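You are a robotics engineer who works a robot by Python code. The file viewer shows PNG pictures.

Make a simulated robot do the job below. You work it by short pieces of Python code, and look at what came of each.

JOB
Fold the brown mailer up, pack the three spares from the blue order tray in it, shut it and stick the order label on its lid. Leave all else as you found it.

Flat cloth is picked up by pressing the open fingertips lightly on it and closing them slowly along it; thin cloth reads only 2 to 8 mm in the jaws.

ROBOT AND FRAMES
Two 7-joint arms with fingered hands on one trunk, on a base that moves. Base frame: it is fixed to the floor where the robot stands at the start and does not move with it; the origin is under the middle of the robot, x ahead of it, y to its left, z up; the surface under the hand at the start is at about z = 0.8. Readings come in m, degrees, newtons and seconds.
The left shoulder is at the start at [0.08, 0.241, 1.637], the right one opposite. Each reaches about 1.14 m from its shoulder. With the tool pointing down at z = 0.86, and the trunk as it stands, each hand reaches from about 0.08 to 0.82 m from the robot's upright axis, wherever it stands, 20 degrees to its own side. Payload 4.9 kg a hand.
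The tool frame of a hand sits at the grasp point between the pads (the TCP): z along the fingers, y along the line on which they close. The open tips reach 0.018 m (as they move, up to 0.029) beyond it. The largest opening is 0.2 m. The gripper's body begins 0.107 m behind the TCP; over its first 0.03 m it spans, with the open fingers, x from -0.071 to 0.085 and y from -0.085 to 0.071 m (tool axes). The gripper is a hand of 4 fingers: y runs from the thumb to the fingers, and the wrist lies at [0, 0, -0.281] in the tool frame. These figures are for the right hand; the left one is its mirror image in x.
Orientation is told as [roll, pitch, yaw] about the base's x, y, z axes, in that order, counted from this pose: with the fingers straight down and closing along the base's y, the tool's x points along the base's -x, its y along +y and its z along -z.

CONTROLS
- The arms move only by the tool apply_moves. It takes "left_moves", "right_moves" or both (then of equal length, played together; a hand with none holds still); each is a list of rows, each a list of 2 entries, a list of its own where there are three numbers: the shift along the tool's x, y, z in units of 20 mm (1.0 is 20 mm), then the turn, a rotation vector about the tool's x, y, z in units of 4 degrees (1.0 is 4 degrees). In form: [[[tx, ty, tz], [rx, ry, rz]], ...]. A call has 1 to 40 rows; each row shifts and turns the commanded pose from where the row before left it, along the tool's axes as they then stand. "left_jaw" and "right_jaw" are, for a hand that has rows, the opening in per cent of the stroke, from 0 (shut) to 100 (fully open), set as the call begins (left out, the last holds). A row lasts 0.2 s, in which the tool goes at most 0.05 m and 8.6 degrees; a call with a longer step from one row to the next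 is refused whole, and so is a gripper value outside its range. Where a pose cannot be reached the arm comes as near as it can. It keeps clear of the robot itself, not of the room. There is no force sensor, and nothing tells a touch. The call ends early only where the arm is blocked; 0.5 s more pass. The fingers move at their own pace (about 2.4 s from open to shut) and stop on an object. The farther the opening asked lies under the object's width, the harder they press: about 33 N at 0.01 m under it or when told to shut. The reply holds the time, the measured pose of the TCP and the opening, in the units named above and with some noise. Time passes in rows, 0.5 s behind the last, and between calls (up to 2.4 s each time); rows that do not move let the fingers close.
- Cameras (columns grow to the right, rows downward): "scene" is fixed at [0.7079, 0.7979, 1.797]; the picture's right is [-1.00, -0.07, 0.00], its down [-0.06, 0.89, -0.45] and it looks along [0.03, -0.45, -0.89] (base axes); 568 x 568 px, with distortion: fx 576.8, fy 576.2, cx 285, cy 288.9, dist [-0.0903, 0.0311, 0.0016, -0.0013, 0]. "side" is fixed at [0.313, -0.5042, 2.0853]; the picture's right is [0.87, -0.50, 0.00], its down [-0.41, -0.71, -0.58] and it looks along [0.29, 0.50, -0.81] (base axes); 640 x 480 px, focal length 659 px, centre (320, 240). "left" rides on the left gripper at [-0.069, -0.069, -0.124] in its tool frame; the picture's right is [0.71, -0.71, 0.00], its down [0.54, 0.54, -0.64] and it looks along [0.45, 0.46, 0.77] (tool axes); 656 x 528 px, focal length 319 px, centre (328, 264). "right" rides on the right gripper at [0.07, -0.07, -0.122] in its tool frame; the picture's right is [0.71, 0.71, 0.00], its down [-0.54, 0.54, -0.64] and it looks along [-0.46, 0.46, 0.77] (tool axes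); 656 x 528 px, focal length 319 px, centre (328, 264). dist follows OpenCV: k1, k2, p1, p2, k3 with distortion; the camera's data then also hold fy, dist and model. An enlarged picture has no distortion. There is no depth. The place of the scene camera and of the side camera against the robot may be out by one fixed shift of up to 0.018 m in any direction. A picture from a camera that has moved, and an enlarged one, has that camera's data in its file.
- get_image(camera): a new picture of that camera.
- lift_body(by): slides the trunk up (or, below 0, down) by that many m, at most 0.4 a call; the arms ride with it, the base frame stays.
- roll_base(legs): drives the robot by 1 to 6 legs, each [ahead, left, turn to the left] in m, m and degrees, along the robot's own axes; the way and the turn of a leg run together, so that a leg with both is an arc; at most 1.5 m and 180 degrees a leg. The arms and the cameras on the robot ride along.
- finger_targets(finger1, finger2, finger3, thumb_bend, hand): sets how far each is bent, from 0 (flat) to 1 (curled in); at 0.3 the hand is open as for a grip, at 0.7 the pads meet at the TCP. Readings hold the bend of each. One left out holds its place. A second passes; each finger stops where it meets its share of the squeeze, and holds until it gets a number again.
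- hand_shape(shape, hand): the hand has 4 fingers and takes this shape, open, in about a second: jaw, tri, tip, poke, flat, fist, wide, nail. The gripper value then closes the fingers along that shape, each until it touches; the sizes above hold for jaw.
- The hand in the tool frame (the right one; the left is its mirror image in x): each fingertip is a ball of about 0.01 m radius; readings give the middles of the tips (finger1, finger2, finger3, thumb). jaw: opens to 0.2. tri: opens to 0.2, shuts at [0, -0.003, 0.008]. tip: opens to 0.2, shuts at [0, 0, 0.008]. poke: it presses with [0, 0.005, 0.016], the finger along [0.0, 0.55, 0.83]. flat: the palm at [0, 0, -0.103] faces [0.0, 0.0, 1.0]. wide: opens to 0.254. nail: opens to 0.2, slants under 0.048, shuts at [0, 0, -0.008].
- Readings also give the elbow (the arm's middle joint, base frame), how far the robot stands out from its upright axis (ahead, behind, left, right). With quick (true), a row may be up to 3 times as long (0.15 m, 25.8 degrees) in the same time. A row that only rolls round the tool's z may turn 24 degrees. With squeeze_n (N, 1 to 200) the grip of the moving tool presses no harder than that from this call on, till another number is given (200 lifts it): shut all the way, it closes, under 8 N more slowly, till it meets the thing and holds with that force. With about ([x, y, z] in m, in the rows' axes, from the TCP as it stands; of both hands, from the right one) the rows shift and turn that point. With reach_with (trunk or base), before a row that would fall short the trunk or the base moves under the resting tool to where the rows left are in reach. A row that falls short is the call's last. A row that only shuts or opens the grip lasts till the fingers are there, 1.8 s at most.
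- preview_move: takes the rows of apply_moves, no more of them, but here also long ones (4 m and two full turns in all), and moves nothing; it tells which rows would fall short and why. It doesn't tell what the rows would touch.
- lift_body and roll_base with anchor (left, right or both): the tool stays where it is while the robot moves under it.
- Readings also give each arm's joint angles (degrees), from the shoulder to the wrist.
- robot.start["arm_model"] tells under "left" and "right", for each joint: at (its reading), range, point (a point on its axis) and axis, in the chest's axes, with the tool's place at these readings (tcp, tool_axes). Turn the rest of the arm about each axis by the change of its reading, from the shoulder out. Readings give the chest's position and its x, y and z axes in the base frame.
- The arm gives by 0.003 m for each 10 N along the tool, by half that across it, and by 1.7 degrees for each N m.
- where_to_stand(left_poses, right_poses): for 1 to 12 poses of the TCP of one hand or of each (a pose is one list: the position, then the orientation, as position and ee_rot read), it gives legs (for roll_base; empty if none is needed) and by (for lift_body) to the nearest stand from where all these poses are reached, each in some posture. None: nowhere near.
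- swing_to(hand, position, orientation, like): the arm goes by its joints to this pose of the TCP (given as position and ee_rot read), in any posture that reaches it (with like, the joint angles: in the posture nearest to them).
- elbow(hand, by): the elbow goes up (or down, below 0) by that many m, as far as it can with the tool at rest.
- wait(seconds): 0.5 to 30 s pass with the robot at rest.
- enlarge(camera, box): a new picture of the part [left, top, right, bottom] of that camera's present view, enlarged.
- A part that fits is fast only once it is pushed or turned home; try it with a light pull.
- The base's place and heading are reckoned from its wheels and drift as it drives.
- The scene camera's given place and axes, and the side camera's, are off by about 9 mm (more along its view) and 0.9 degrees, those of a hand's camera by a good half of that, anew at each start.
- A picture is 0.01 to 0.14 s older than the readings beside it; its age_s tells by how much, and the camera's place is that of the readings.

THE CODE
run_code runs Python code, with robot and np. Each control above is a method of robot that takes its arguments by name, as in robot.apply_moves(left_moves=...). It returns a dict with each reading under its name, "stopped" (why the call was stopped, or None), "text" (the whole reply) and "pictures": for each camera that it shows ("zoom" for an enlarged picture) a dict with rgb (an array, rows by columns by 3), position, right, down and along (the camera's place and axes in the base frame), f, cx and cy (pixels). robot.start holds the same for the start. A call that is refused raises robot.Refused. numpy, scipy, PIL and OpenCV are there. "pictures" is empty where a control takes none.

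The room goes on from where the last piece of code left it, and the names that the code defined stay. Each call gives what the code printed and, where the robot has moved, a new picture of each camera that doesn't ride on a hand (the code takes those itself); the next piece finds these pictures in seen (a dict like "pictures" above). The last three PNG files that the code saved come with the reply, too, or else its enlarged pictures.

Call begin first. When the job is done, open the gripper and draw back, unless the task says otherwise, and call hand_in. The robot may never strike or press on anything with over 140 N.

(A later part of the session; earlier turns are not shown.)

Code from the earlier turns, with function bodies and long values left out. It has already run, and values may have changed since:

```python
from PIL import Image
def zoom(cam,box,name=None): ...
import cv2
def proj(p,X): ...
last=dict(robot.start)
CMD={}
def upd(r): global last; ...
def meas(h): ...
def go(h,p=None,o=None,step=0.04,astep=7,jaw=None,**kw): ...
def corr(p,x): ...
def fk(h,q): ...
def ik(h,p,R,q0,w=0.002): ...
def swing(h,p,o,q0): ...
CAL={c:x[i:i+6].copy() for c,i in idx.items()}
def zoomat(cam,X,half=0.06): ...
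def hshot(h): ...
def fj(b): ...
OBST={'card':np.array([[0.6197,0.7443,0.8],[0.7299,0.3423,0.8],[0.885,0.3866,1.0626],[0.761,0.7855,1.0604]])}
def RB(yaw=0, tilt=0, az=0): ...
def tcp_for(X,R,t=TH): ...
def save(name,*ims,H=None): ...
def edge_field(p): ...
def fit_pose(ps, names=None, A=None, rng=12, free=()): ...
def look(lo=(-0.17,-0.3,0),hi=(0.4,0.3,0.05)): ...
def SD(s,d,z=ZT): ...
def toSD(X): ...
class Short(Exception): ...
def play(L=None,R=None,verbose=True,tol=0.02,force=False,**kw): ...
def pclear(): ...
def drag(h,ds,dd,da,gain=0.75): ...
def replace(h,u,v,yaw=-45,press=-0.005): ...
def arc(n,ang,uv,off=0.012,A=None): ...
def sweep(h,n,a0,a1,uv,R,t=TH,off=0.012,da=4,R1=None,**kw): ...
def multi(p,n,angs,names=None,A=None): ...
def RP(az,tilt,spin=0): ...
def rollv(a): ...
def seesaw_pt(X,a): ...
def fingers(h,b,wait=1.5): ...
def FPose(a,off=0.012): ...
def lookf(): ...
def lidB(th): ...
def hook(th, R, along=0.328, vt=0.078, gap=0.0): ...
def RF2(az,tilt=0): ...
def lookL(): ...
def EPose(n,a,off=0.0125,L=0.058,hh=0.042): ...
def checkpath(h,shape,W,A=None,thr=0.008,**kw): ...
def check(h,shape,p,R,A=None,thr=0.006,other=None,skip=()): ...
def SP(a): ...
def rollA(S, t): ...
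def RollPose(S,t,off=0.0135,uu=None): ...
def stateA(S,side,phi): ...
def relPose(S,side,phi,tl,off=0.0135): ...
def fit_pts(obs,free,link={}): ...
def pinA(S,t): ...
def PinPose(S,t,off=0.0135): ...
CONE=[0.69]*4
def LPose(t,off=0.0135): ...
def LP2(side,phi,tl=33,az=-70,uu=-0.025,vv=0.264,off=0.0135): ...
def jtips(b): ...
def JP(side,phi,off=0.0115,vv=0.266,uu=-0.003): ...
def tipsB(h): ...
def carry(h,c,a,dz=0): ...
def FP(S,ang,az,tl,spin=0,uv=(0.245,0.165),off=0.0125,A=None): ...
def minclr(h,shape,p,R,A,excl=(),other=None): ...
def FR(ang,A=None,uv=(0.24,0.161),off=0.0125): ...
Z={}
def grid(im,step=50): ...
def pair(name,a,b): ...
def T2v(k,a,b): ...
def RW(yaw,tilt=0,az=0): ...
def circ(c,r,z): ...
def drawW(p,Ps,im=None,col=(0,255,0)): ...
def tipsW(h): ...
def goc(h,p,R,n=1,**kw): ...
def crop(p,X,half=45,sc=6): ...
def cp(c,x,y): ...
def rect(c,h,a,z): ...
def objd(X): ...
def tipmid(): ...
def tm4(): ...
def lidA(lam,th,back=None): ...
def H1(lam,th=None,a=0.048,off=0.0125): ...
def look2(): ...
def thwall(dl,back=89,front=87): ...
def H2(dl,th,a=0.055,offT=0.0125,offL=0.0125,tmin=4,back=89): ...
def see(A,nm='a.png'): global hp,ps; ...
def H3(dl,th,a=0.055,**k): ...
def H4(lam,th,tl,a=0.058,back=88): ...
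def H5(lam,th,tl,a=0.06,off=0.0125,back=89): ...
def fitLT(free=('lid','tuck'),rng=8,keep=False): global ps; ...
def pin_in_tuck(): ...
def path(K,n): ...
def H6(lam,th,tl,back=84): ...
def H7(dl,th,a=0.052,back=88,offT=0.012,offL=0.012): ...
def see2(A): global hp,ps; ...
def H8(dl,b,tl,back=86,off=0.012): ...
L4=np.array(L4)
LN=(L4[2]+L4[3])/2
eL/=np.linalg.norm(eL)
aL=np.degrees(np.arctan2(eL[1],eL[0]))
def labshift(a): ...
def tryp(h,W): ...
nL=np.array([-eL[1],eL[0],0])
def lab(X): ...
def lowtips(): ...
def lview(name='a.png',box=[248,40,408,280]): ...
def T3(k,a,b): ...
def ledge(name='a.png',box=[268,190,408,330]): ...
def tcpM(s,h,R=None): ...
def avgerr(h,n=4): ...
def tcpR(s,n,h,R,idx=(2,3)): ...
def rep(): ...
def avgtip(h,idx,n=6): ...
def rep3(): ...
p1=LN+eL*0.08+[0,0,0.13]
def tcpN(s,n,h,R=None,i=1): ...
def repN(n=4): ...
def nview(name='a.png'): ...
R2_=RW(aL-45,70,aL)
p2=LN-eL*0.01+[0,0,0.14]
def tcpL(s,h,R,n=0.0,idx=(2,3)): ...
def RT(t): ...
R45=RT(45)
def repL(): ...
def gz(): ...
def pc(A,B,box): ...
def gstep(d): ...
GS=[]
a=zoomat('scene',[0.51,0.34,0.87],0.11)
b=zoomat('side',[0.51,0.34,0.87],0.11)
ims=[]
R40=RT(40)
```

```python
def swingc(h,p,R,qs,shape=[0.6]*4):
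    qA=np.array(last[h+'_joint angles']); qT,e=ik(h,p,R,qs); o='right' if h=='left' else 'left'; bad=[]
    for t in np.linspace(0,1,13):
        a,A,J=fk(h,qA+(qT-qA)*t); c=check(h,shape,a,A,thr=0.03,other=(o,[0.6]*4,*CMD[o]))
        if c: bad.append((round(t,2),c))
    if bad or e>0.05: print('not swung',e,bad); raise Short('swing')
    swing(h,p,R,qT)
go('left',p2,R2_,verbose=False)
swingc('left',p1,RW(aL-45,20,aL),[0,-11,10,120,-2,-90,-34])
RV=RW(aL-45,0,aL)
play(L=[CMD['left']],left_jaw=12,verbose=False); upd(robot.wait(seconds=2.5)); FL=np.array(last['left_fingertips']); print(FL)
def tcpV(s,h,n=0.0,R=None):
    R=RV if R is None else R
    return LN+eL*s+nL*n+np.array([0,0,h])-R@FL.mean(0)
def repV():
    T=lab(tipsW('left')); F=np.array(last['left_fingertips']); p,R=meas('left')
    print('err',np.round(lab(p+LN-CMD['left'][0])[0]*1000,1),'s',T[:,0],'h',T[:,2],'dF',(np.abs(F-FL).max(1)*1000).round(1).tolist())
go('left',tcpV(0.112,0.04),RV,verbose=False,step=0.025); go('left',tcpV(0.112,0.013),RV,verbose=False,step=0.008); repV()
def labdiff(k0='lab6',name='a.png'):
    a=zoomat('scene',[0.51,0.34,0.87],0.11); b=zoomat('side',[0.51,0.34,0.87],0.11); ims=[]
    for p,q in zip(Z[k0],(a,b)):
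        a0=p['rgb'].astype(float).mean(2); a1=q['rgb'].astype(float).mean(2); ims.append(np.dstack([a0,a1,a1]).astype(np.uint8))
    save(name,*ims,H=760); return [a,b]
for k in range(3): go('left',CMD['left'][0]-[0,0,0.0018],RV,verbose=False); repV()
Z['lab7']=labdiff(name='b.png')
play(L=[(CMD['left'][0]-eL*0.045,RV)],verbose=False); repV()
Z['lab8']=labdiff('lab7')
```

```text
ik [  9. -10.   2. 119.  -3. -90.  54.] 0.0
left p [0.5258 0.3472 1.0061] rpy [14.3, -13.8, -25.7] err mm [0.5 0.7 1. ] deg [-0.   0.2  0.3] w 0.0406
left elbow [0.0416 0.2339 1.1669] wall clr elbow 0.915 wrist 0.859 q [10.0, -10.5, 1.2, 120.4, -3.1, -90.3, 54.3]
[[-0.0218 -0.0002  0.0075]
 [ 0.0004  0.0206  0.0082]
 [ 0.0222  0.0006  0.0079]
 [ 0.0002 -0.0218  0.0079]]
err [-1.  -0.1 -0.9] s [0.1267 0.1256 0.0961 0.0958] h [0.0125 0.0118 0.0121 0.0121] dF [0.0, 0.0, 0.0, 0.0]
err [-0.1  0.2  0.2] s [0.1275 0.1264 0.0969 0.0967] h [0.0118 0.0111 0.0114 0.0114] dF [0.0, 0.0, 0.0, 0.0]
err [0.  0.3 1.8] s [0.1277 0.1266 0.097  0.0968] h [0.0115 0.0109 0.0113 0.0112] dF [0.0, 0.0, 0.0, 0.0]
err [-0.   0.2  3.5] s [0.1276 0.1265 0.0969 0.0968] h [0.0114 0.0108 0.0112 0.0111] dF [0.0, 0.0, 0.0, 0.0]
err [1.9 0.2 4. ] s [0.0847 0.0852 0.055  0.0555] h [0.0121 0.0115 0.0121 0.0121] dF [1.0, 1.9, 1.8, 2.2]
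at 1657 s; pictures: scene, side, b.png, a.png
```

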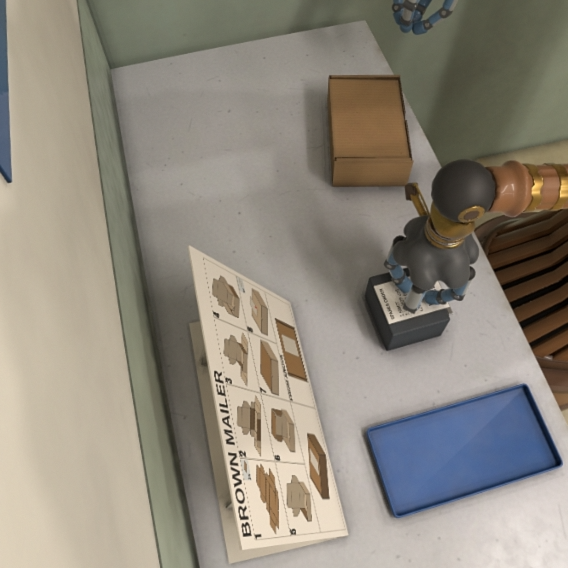

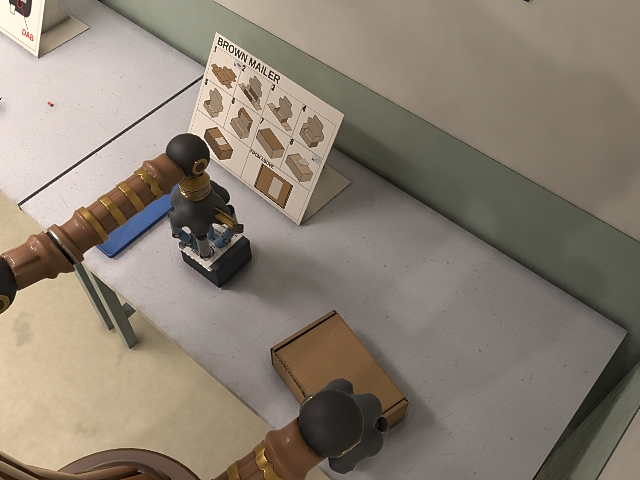

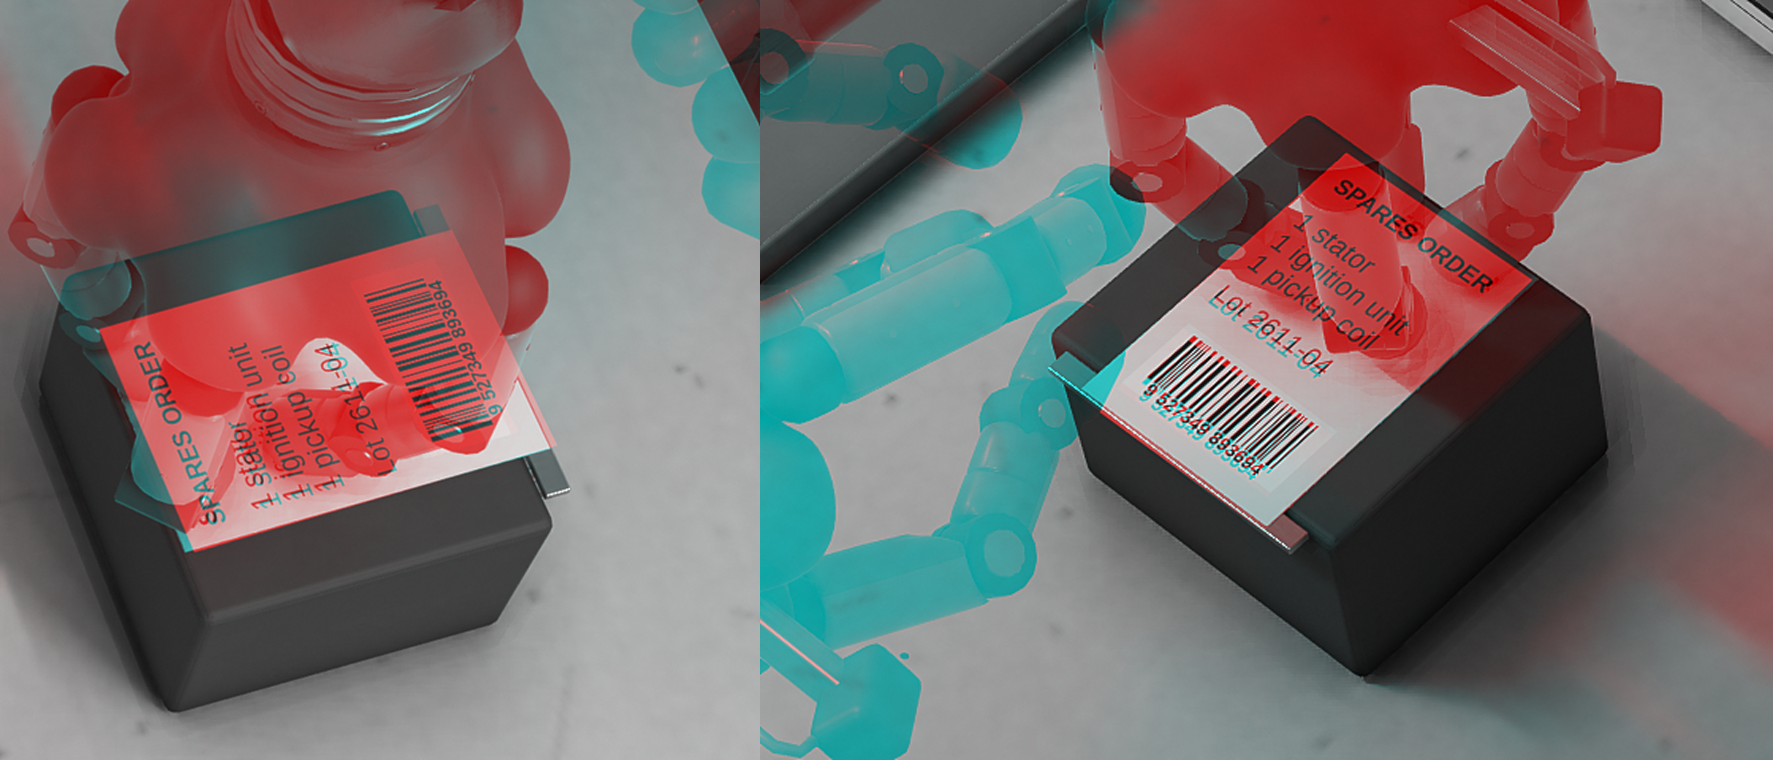

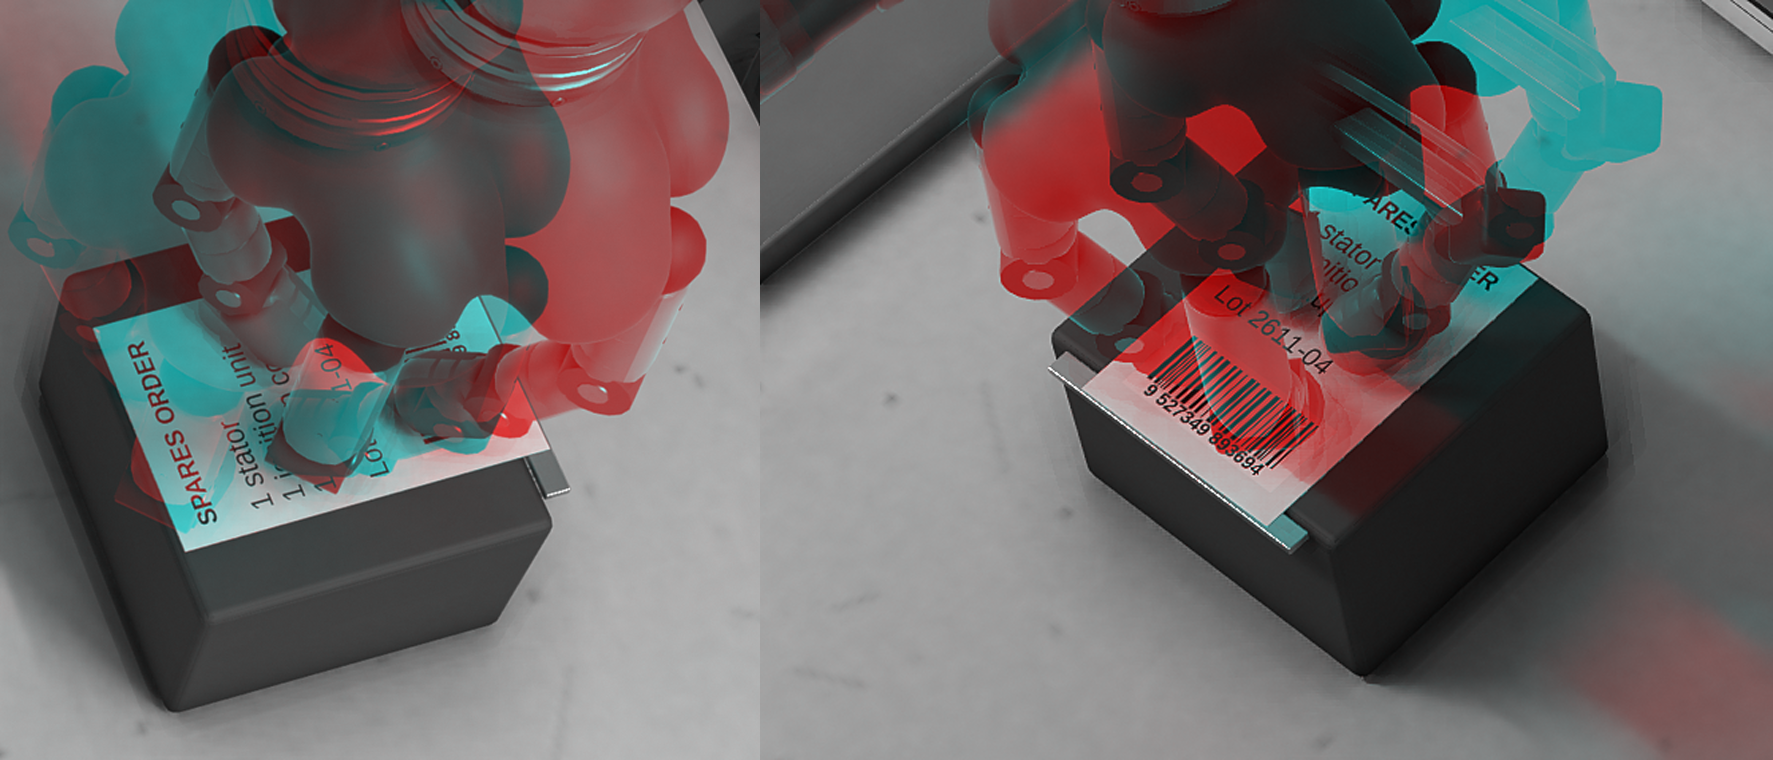

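```python
go('left',CMD['left'][0]+[0,0,0.045],RV,verbose=False,step=0.01); play(L=[CMD['left']],left_jaw=45,verbose=False); upd(robot.wait(seconds=1))
def hzoom(h,X,half):
    base=hshot(h); u,v=proj(base,X)[0]; d=(np.array(X)-base['position'])@base['along']; s=half*base['f']/d
    return corr(zoom(h,[max(0,int(u-s)),max(0,int(v-s)),min(656,int(u+s)+1),min(528,int(v+s)+1)]),CAL[h])
def LW(s,n,h): return LN+eL*s+nL*n+np.array([0,0,h])
go('left',LW(0.140,0.0,0.045),RV,verbose=False,step=0.025)
f0=hzoom('left',LW(0.14,0,0),0.075); f1=hzoom('left',LW(0.14,-0.045,-0.005),0.02); f2=hzoom('left',LW(0.14,0.045,0),0.022); print(lab(f0['position']))
save('a.png',f0['rgb'],f1['rgb'],f2['rgb'],H=520)
go('left',LW(0.0245,0.0,0.045),RV,verbose=False,step=0.025)
g0=hzoom('left',LW(0.025,0,0),0.075); g1=hzoom('left',LW(0.025,-0.04,0),0.02); g2=hzoom('left',LW(0.025,0.04,0),0.022); print(lab(g0['position']))
save('b.png',g0['rgb'],g1['rgb'],g2['rgb'],H=520)
```

```text
[[ 0.1416 -0.1011  0.1642]]
[[ 0.0282 -0.1032  0.1658]]
at 1663 s; pictures: scene, side, a.png, b.png
```

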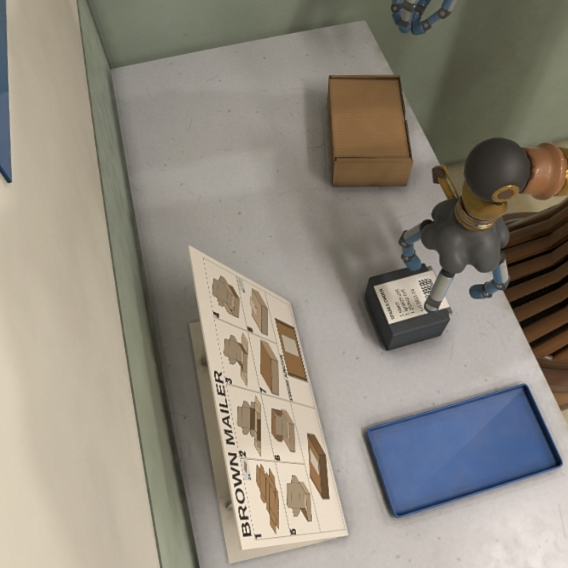

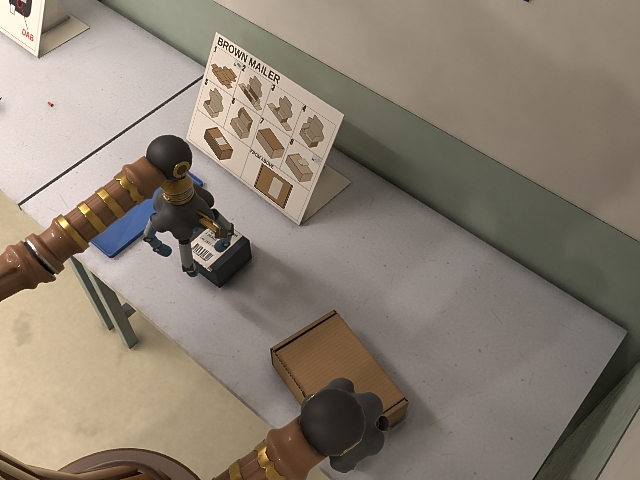

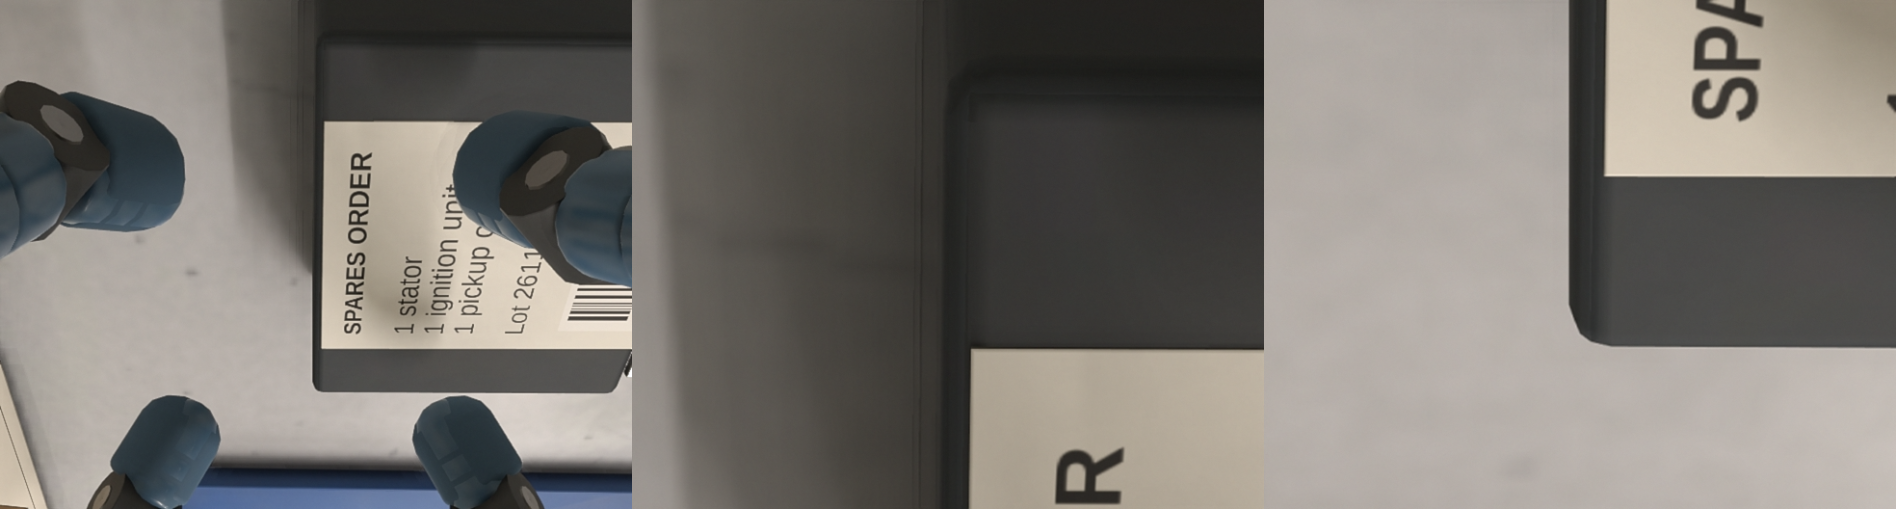

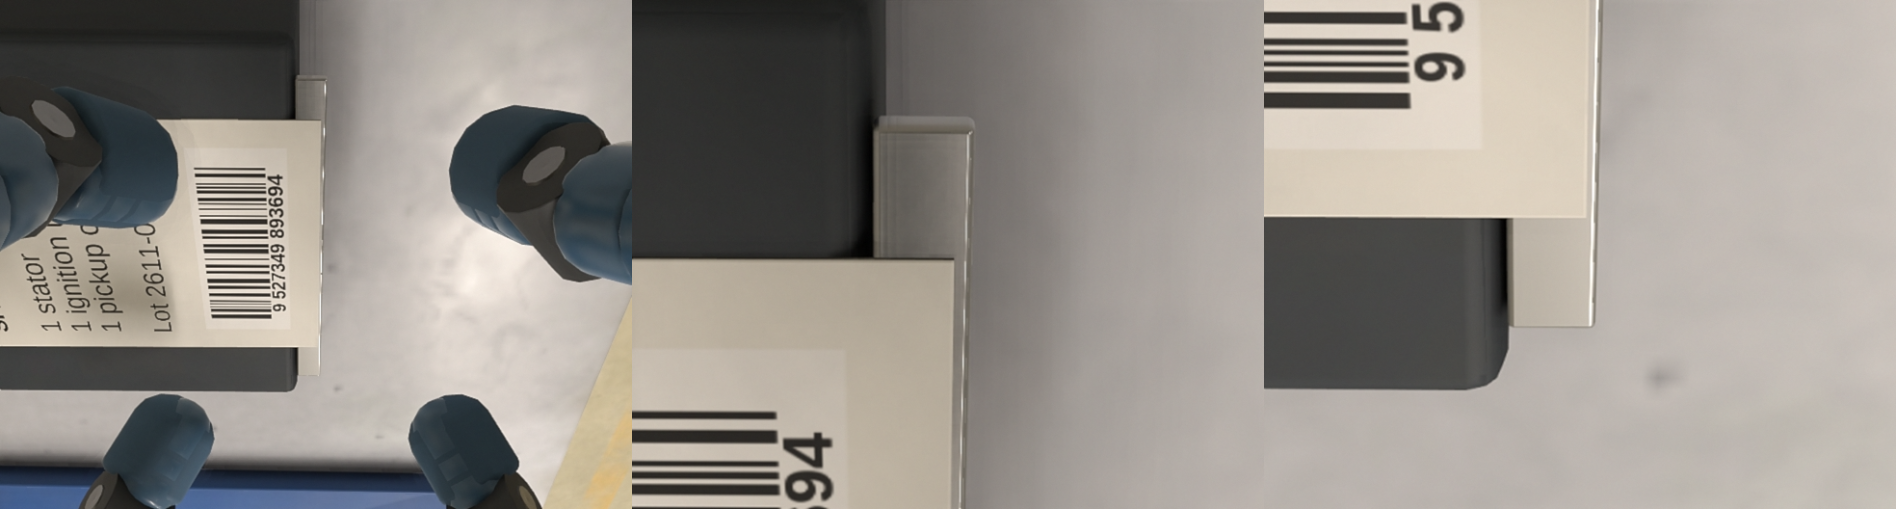

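```python
go('left',p1,RW(aL-45,20,aL),verbose=False,jaw=35)
swingc('left',p2,R2_,[-24,-43,4,117,106,40,-45])
RL=RW(aL-45,84,aL); go('left',LW(-0.045,0.01,0.06),RL,verbose=False); go('left',LW(-0.045,0.01,0.012),RL,step=0.02)
play(R=[CMD['right']],right_jaw=0,squeeze_n=20,verbose=False); upd(robot.wait(seconds=1.5)); F=np.array(last['right_fingertips'])
RR2=RW(aL-45,25,aL+120)
W=[(tcpR(0.10,-0.10,0.11,RR2,(2,)),RR2),(tcpR(0.075,-0.025,0.03,RR2,(2,)),RR2)]
checkpath('right',CONE,W,other=('left',[0.56]*4,*CMD['left']),thr=0.012); 
for p,R in W: go('right',p,R,verbose=False)
print(lab(tipsW('right')))
base=hshot('left'); u,v=proj(base,LW(0.035,-0.036,0))[0]; print(u,v)
bx=[int(u-44),int(v-55),int(u+44),int(v+55)]
D0=zoom('left',bx); save('a.png',np.rot90(base['rgb'],-1),np.rot90(D0['rgb'],-1),H=800); print(D0['f'],D0['rgb'].shape)
```

```text
ik [-24. -43.   4. 117. 106.  39. -45.] 0.0
left p [0.4418 0.314  1.0158] rpy [62.6, -41.7, -50.2] err mm [ 0.6 -0.6  0.8] deg [-0.1  0.1  0. ] w 0.0699
left elbow [-0.1728  0.3421  1.2609] wall clr elbow 1.088 wrist 0.852 q [-21.5, -42.8, 3.0, 117.5, 105.3, 37.8, -45.6]
left p [0.4053 0.3125 0.8892] rpy [81.8, -44.7, -63.3] err mm [0.4 0.9 2.2] deg [ 0.1 -0.2  0.2] w 0.0699
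leg 0 {}
leg 1 {'label/f2.2': 10, 'label/f2.tip': 7, 'pr_top/f2.tip': 10, 'label/f3.tip': 11}
[[ 0.0604 -0.0135  0.0384]
 [ 0.0733 -0.0148  0.0351]
 [ 0.0756 -0.027   0.029 ]
 [ 0.0605 -0.0264  0.0319]]
338.62826354808993 112.33716586052702
1531.1 (528, 656, 3)
at 1678 s; pictures: scene, side, a.png
```

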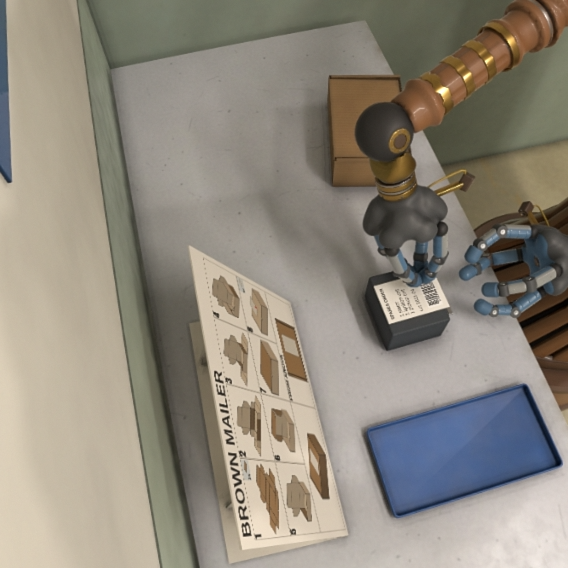

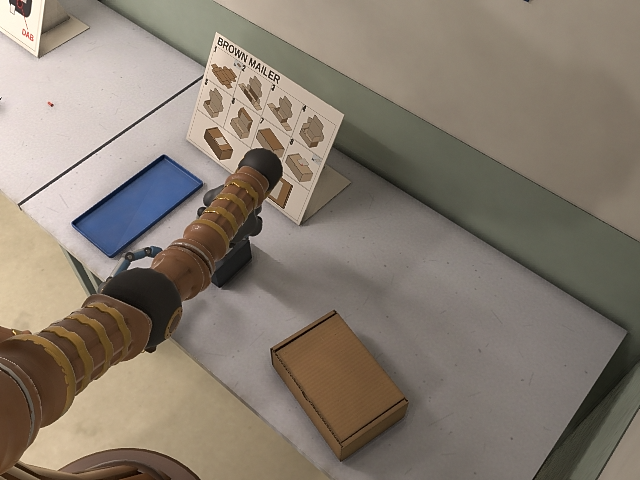

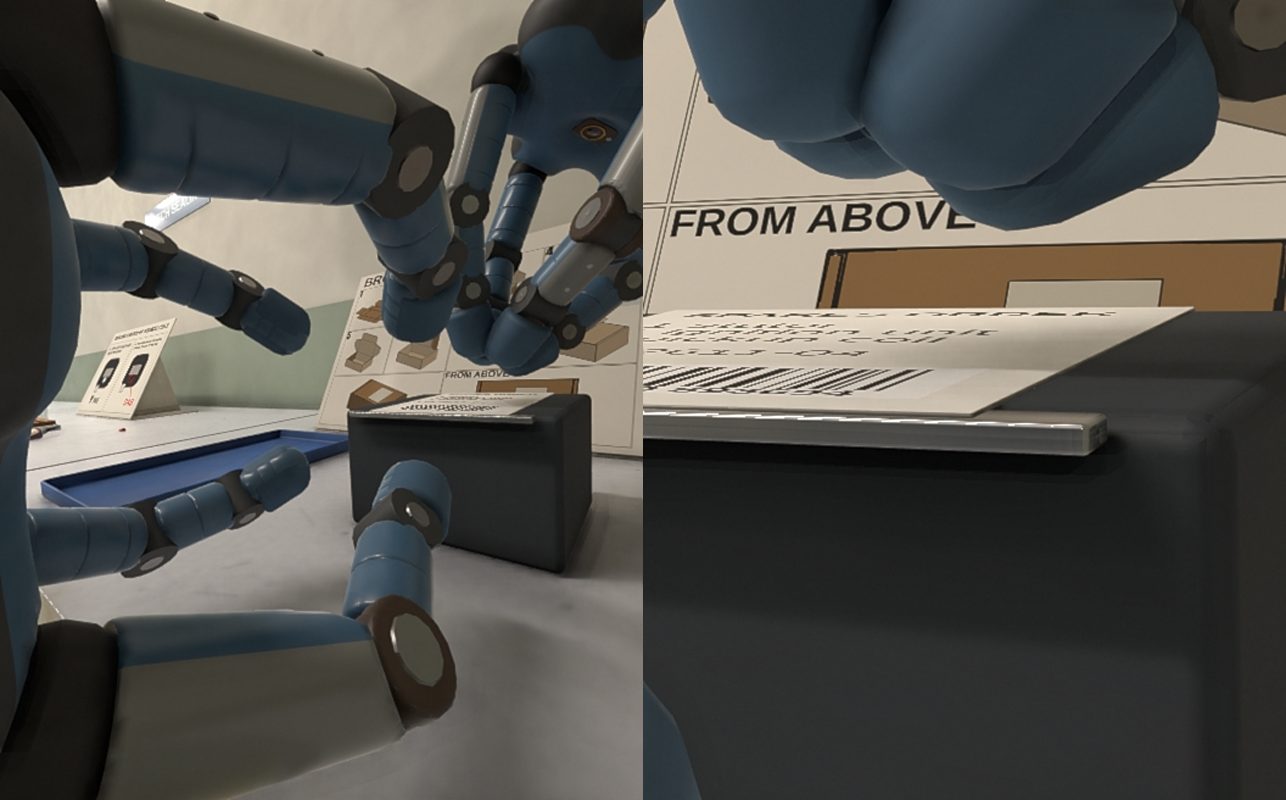

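```python
def dz(): return np.ascontiguousarray(np.rot90(zoom('left',bx)['rgb'],-1))
def ecc(A,B,box,mode=cv2.MOTION_TRANSLATION):
    x0,y0,x1,y1=box
    a=cv2.GaussianBlur(A.mean(2).astype(np.float32),(0,0),1.0); b=cv2.GaussianBlur(B.mean(2).astype(np.float32),(0,0),1.0)
    Wm=np.float32([[1,0,x0],[0,1,y0]])
    try: cc,Wm=cv2.findTransformECC(a[y0:y1,x0:x1].copy(),b,Wm,mode,(3,100,1e-6),None,1)
    except Exception as e: return np.array([np.nan]*2)
    return (Wm[:,2]-[x0,y0]).round(2)
D0=dz(); DS=[D0]
def dm(tag):
    D=dz(); DS.append(D); p,R=meas('right')
    print(tag,'err',np.round(lab(p+LN-CMD['right'][0])[0]*1000,1),'barcode',ecc(D0,D,(20,298,250,330)),'corner',ecc(D0,D,(240,318,310,343)),'barend',ecc(D0,D,(340,332,395,382)),'card',ecc(D0,D,(20,160,130,200)))
dm('idle')
t=lab(tipsW('right'))[2]
go('right',CMD['right'][0]+eL*(0.06-t[0])-[0,0,t[2]-0.013],RR2,step=0.006,verbose=False); dm('hover')
for k in range(5): go('right',CMD['right'][0]-[0,0,0.002],RR2,verbose=False); dm('down%d'%k)
for k in range(3): go('right',CMD['right'][0]-eL*0.002,RR2,verbose=False); dm('pull%d'%k)
for k in range(5): go('right',CMD['right'][0]+eL*0.002,RR2,verbose=False); dm('push%d'%k)
go('right',CMD['right'][0]+[0,0,0.02],RR2,verbose=False,step=0.005); dm('off')
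save('a.png',DS[0][230:400],DS[7][230:400],H=300)
Image.fromarray(cv2.resize(np.vstack([DS[0][290:390,150:400],DS[7][290:390,150:400],DS[10][290:390,150:400]]),None,fx=4,fy=4,interpolation=cv2.INTER_CUBIC)).save('b.png')
```

```text
idle err [ 0.6 -2.1 -1.1] barcode [ 0.01 -0.  ] corner [-0.    0.01] barend [ 0.01 -0.  ] card [0. 0.]
hover err [-0.6 -2.4  0.2] barcode [ 1.   -0.18] corner [1.68 0.18] barend [3.21 0.08] card [nan nan]
down0 err [-0.6 -1.9  0.8] barcode [ 0.99 -0.32] corner [ 1.83 -0.13] barend [ 3.48 -0.12] card [nan nan]
down1 err [ 0.1 -1.8  0.4] barcode [-3.18 -1.25] corner [ 3.97 -0.72] barend [ 3.22 -0.02] card [nan nan]
down2 err [-0.7 -1.2  1.9] barcode [-3.91 -0.09] corner [ 6.34 -0.06] barend [3.26 0.54] card [nan nan]
down3 err [-0.3 -1.3  3.5] barcode [18.25  1.95] corner [7.88 0.21] barend [2.95 1.02] card [nan nan]
down4 err [ 0.4 -2.1  4.5] barcode [nan nan] corner [nan nan] barend [2.9  2.23] card [nan nan]
pull0 err [ 2.3 -2.   4.6] barcode [nan nan] corner [25.64 -7.6 ] barend [ 1.61 -0.71] card [nan nan]
pull1 err [ 3.9 -2.   4.7] barcode [35.33  1.39] corner [21.96 -6.16] barend [0.23 0.26] card [nan nan]
pull2 err [ 3.6 -1.9  5.6] barcode [38.93  1.32] corner [31.14 -8.88] barend [4.5  1.16] card [nan nan]
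push0 err [ 2.1 -1.6  5.6] barcode [36.43  2.4 ] corner [30.01 -8.3 ] barend [2.89 1.55] card [nan nan]
push1 err [0.3 0.  5.2] barcode [-181.93   97.86] corner [nan nan] barend [2.9 2.5] card [ -66.25 -148.8 ]
push2 err [-1.4  0.2  5.1] barcode [-34.32   3.77] corner [nan nan] barend [3.85 2.74] card [   3.24 -111.93]
push3 err [-0.  -1.5  4.2] barcode [nan nan] corner [nan nan] barend [4.78 1.04] card [14.56 63.32]
push4 err [0.5 1.  3.5] barcode [37.15  2.63] corner [nan nan] barend [2.77 1.38] card [nan nan]
off err [ 1.8 -0.7  1. ] barcode [2.41 0.36] corner [3.   0.51] barend [3.76 0.72] card [ 0.98 -0.08]
at 1687 s; pictures: scene, side, a.png, b.png
```

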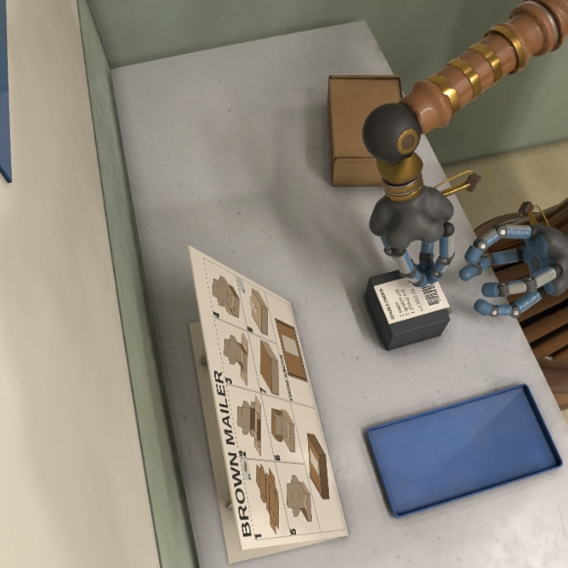

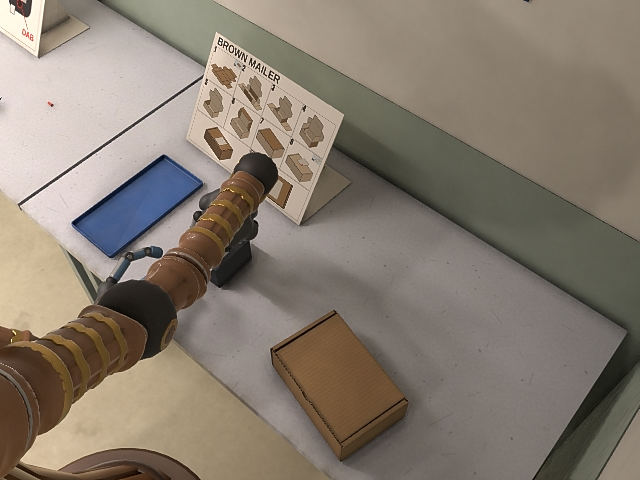

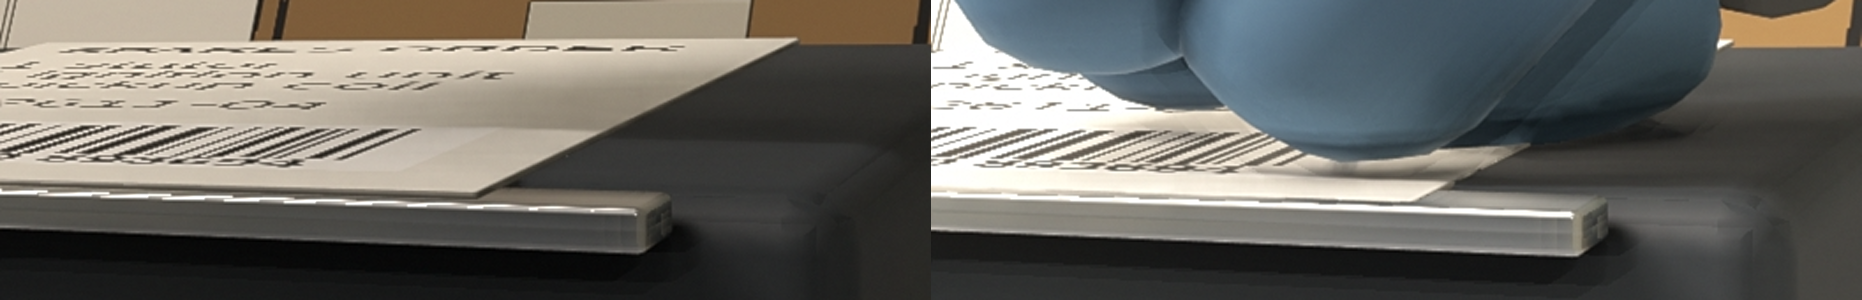

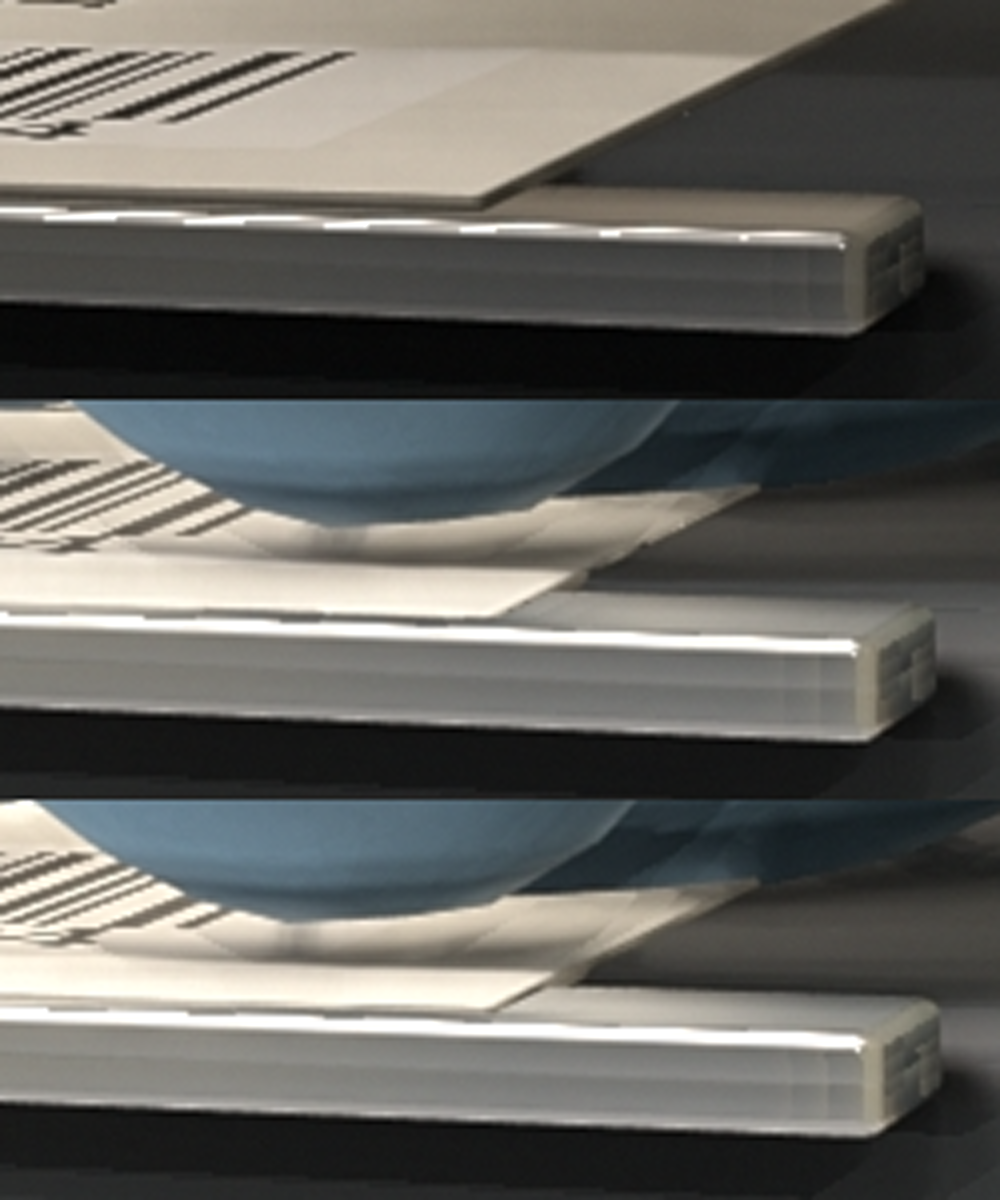

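```python
tags=['ref','idle','hover']+['down%d'%k for k in range(5)]+['pull%d'%k for k in range(3)]+['push%d'%k for k in range(5)]+['off']
rows=[]
for i in (0,4,5,6,7,8,9,10,11,12,13,14,15,16):
    d=ecc(DS[0],DS[i],(340,350,395,382))
    M=np.float32([[5,0,-5*(215+d[0])],[0,5,-5*(322+d[1])]])
    im=cv2.warpAffine(DS[i],M,(880,150),flags=cv2.INTER_CUBIC)
    cv2.line(im,(275,0),(275,150),(0,255,0),1); cv2.line(im,(0,88),(400,88),(0,255,0),1); cv2.putText(im,tags[i],(500,25),0,0.8,(255,255,0),2); rows.append(im); print(tags[i],d)
Image.fromarray(np.hstack([np.vstack(rows[:7]),np.vstack(rows[7:])])).save('a.png')
```

```text
ref [0. 0.]
down1 [ 3.03 -0.72]
down2 [ 3.12 -0.14]
down3 [2.87 0.39]
down4 [2.81 1.6 ]
pull0 [ 1.54 -1.37]
pull1 [ 0.25 -0.4 ]
pull2 [4.3 0.3]
push0 [2.68 0.7 ]
push1 [2.7  1.71]
push2 [3.75 1.99]
push3 [4.81 0.49]
push4 [2.75 0.9 ]
off [3.51 0.73]
at 1687 s; pictures: a.png
```

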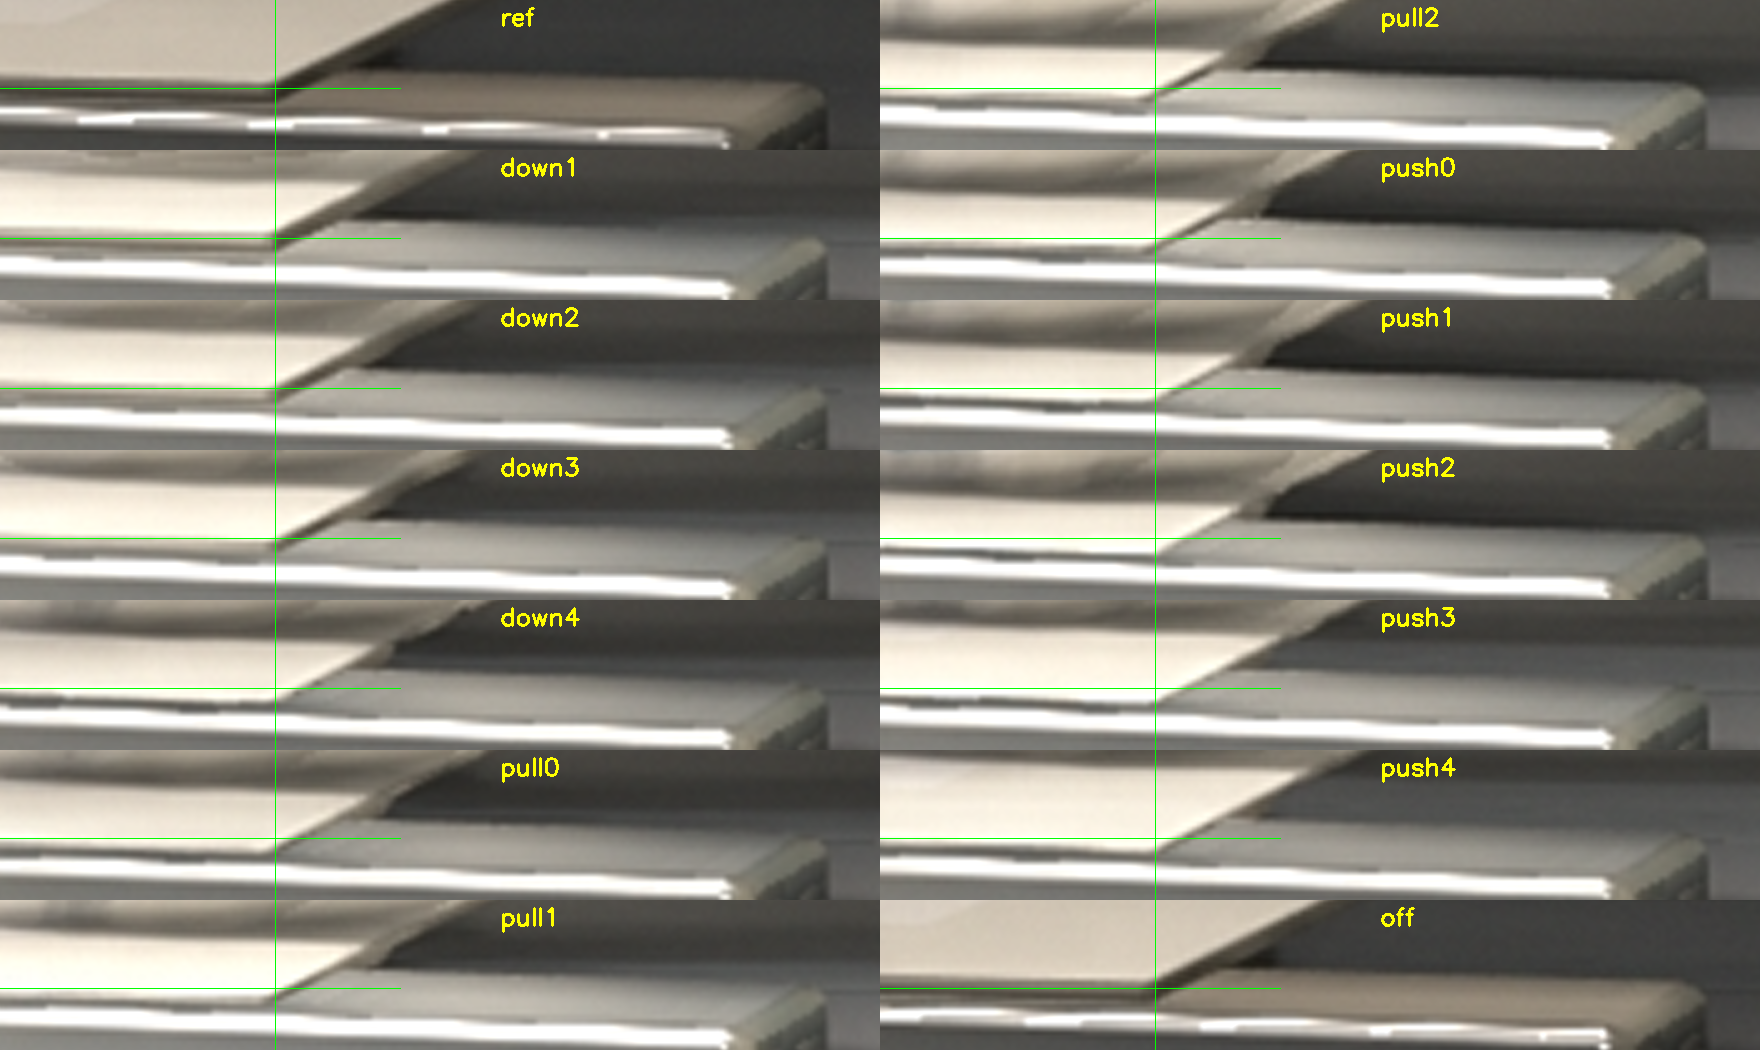

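```python
play(R=[CMD['right']],right_jaw=6,verbose=False); upd(robot.wait(seconds=2)); F=np.array(last['right_fingertips'])
RRl=RW(aL-45,30,aL+90)
go('right',tcpR(0.082,-0.054,0.03,RRl),RRl,verbose=False,step=0.02); rep()
t=lab(tipsW('right'))[2:].mean(0)
go('right',CMD['right'][0]+eL*(0.082-t[0])+nL*(-0.055-t[1])-[0,0,t[2]-0.012],RRl,step=0.006,verbose=False); rep()
go('right',CMD['right'][0]-[0,0,0.005],RRl,step=0.002,verbose=False); rep()
Z['lab9']=labdiff('lab7',name='b.png'); D0=dz()
play(R=[(CMD['right'][0]+nL*0.048,RRl)],verbose=False); rep()
go('right',CMD['right'][0]+[0,0,0.03],RRl,step=0.008,verbose=False)
a=zoomat('scene',[0.51,0.34,0.87],0.11); L7=L4+eL*0.0255-nL*0.002
save('a.png',drawW(a,[L7,OBST['pr_top']]),D0,dz(),H=700)
```

```text
err [ 0.2 -1.2  2.2] rot [-0.2  0.1  0.3] tips [ 0.0822 -0.0552  0.0323] dF [[0.0, 0.0, 0.0], [0.0, 0.0, 0.0]]
err [-0.5 -1.2  1.8] rot [-0.2  0.2  0.3] tips [ 0.082  -0.0542  0.0111] dF [[0.0, 0.0, 0.0], [-0.3, 1.5, 1.5]]
err [-2.5 -2.1  7.1] rot [-0.2  0.2  0.4] tips [ 0.0806 -0.055   0.0126] dF [[0.2, 0.7, -0.7], [-0.4, 2.7, 0.3]]
err [ 0.7 -3.7  6.2] rot [-0.5 -0.2  0.2] tips [ 0.0824 -0.0089  0.0117] dF [[1.9, -1.4, -0.8], [-0.4, 2.7, 0.3]]
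at 1696 s; pictures: scene, side, b.png, a.png
```

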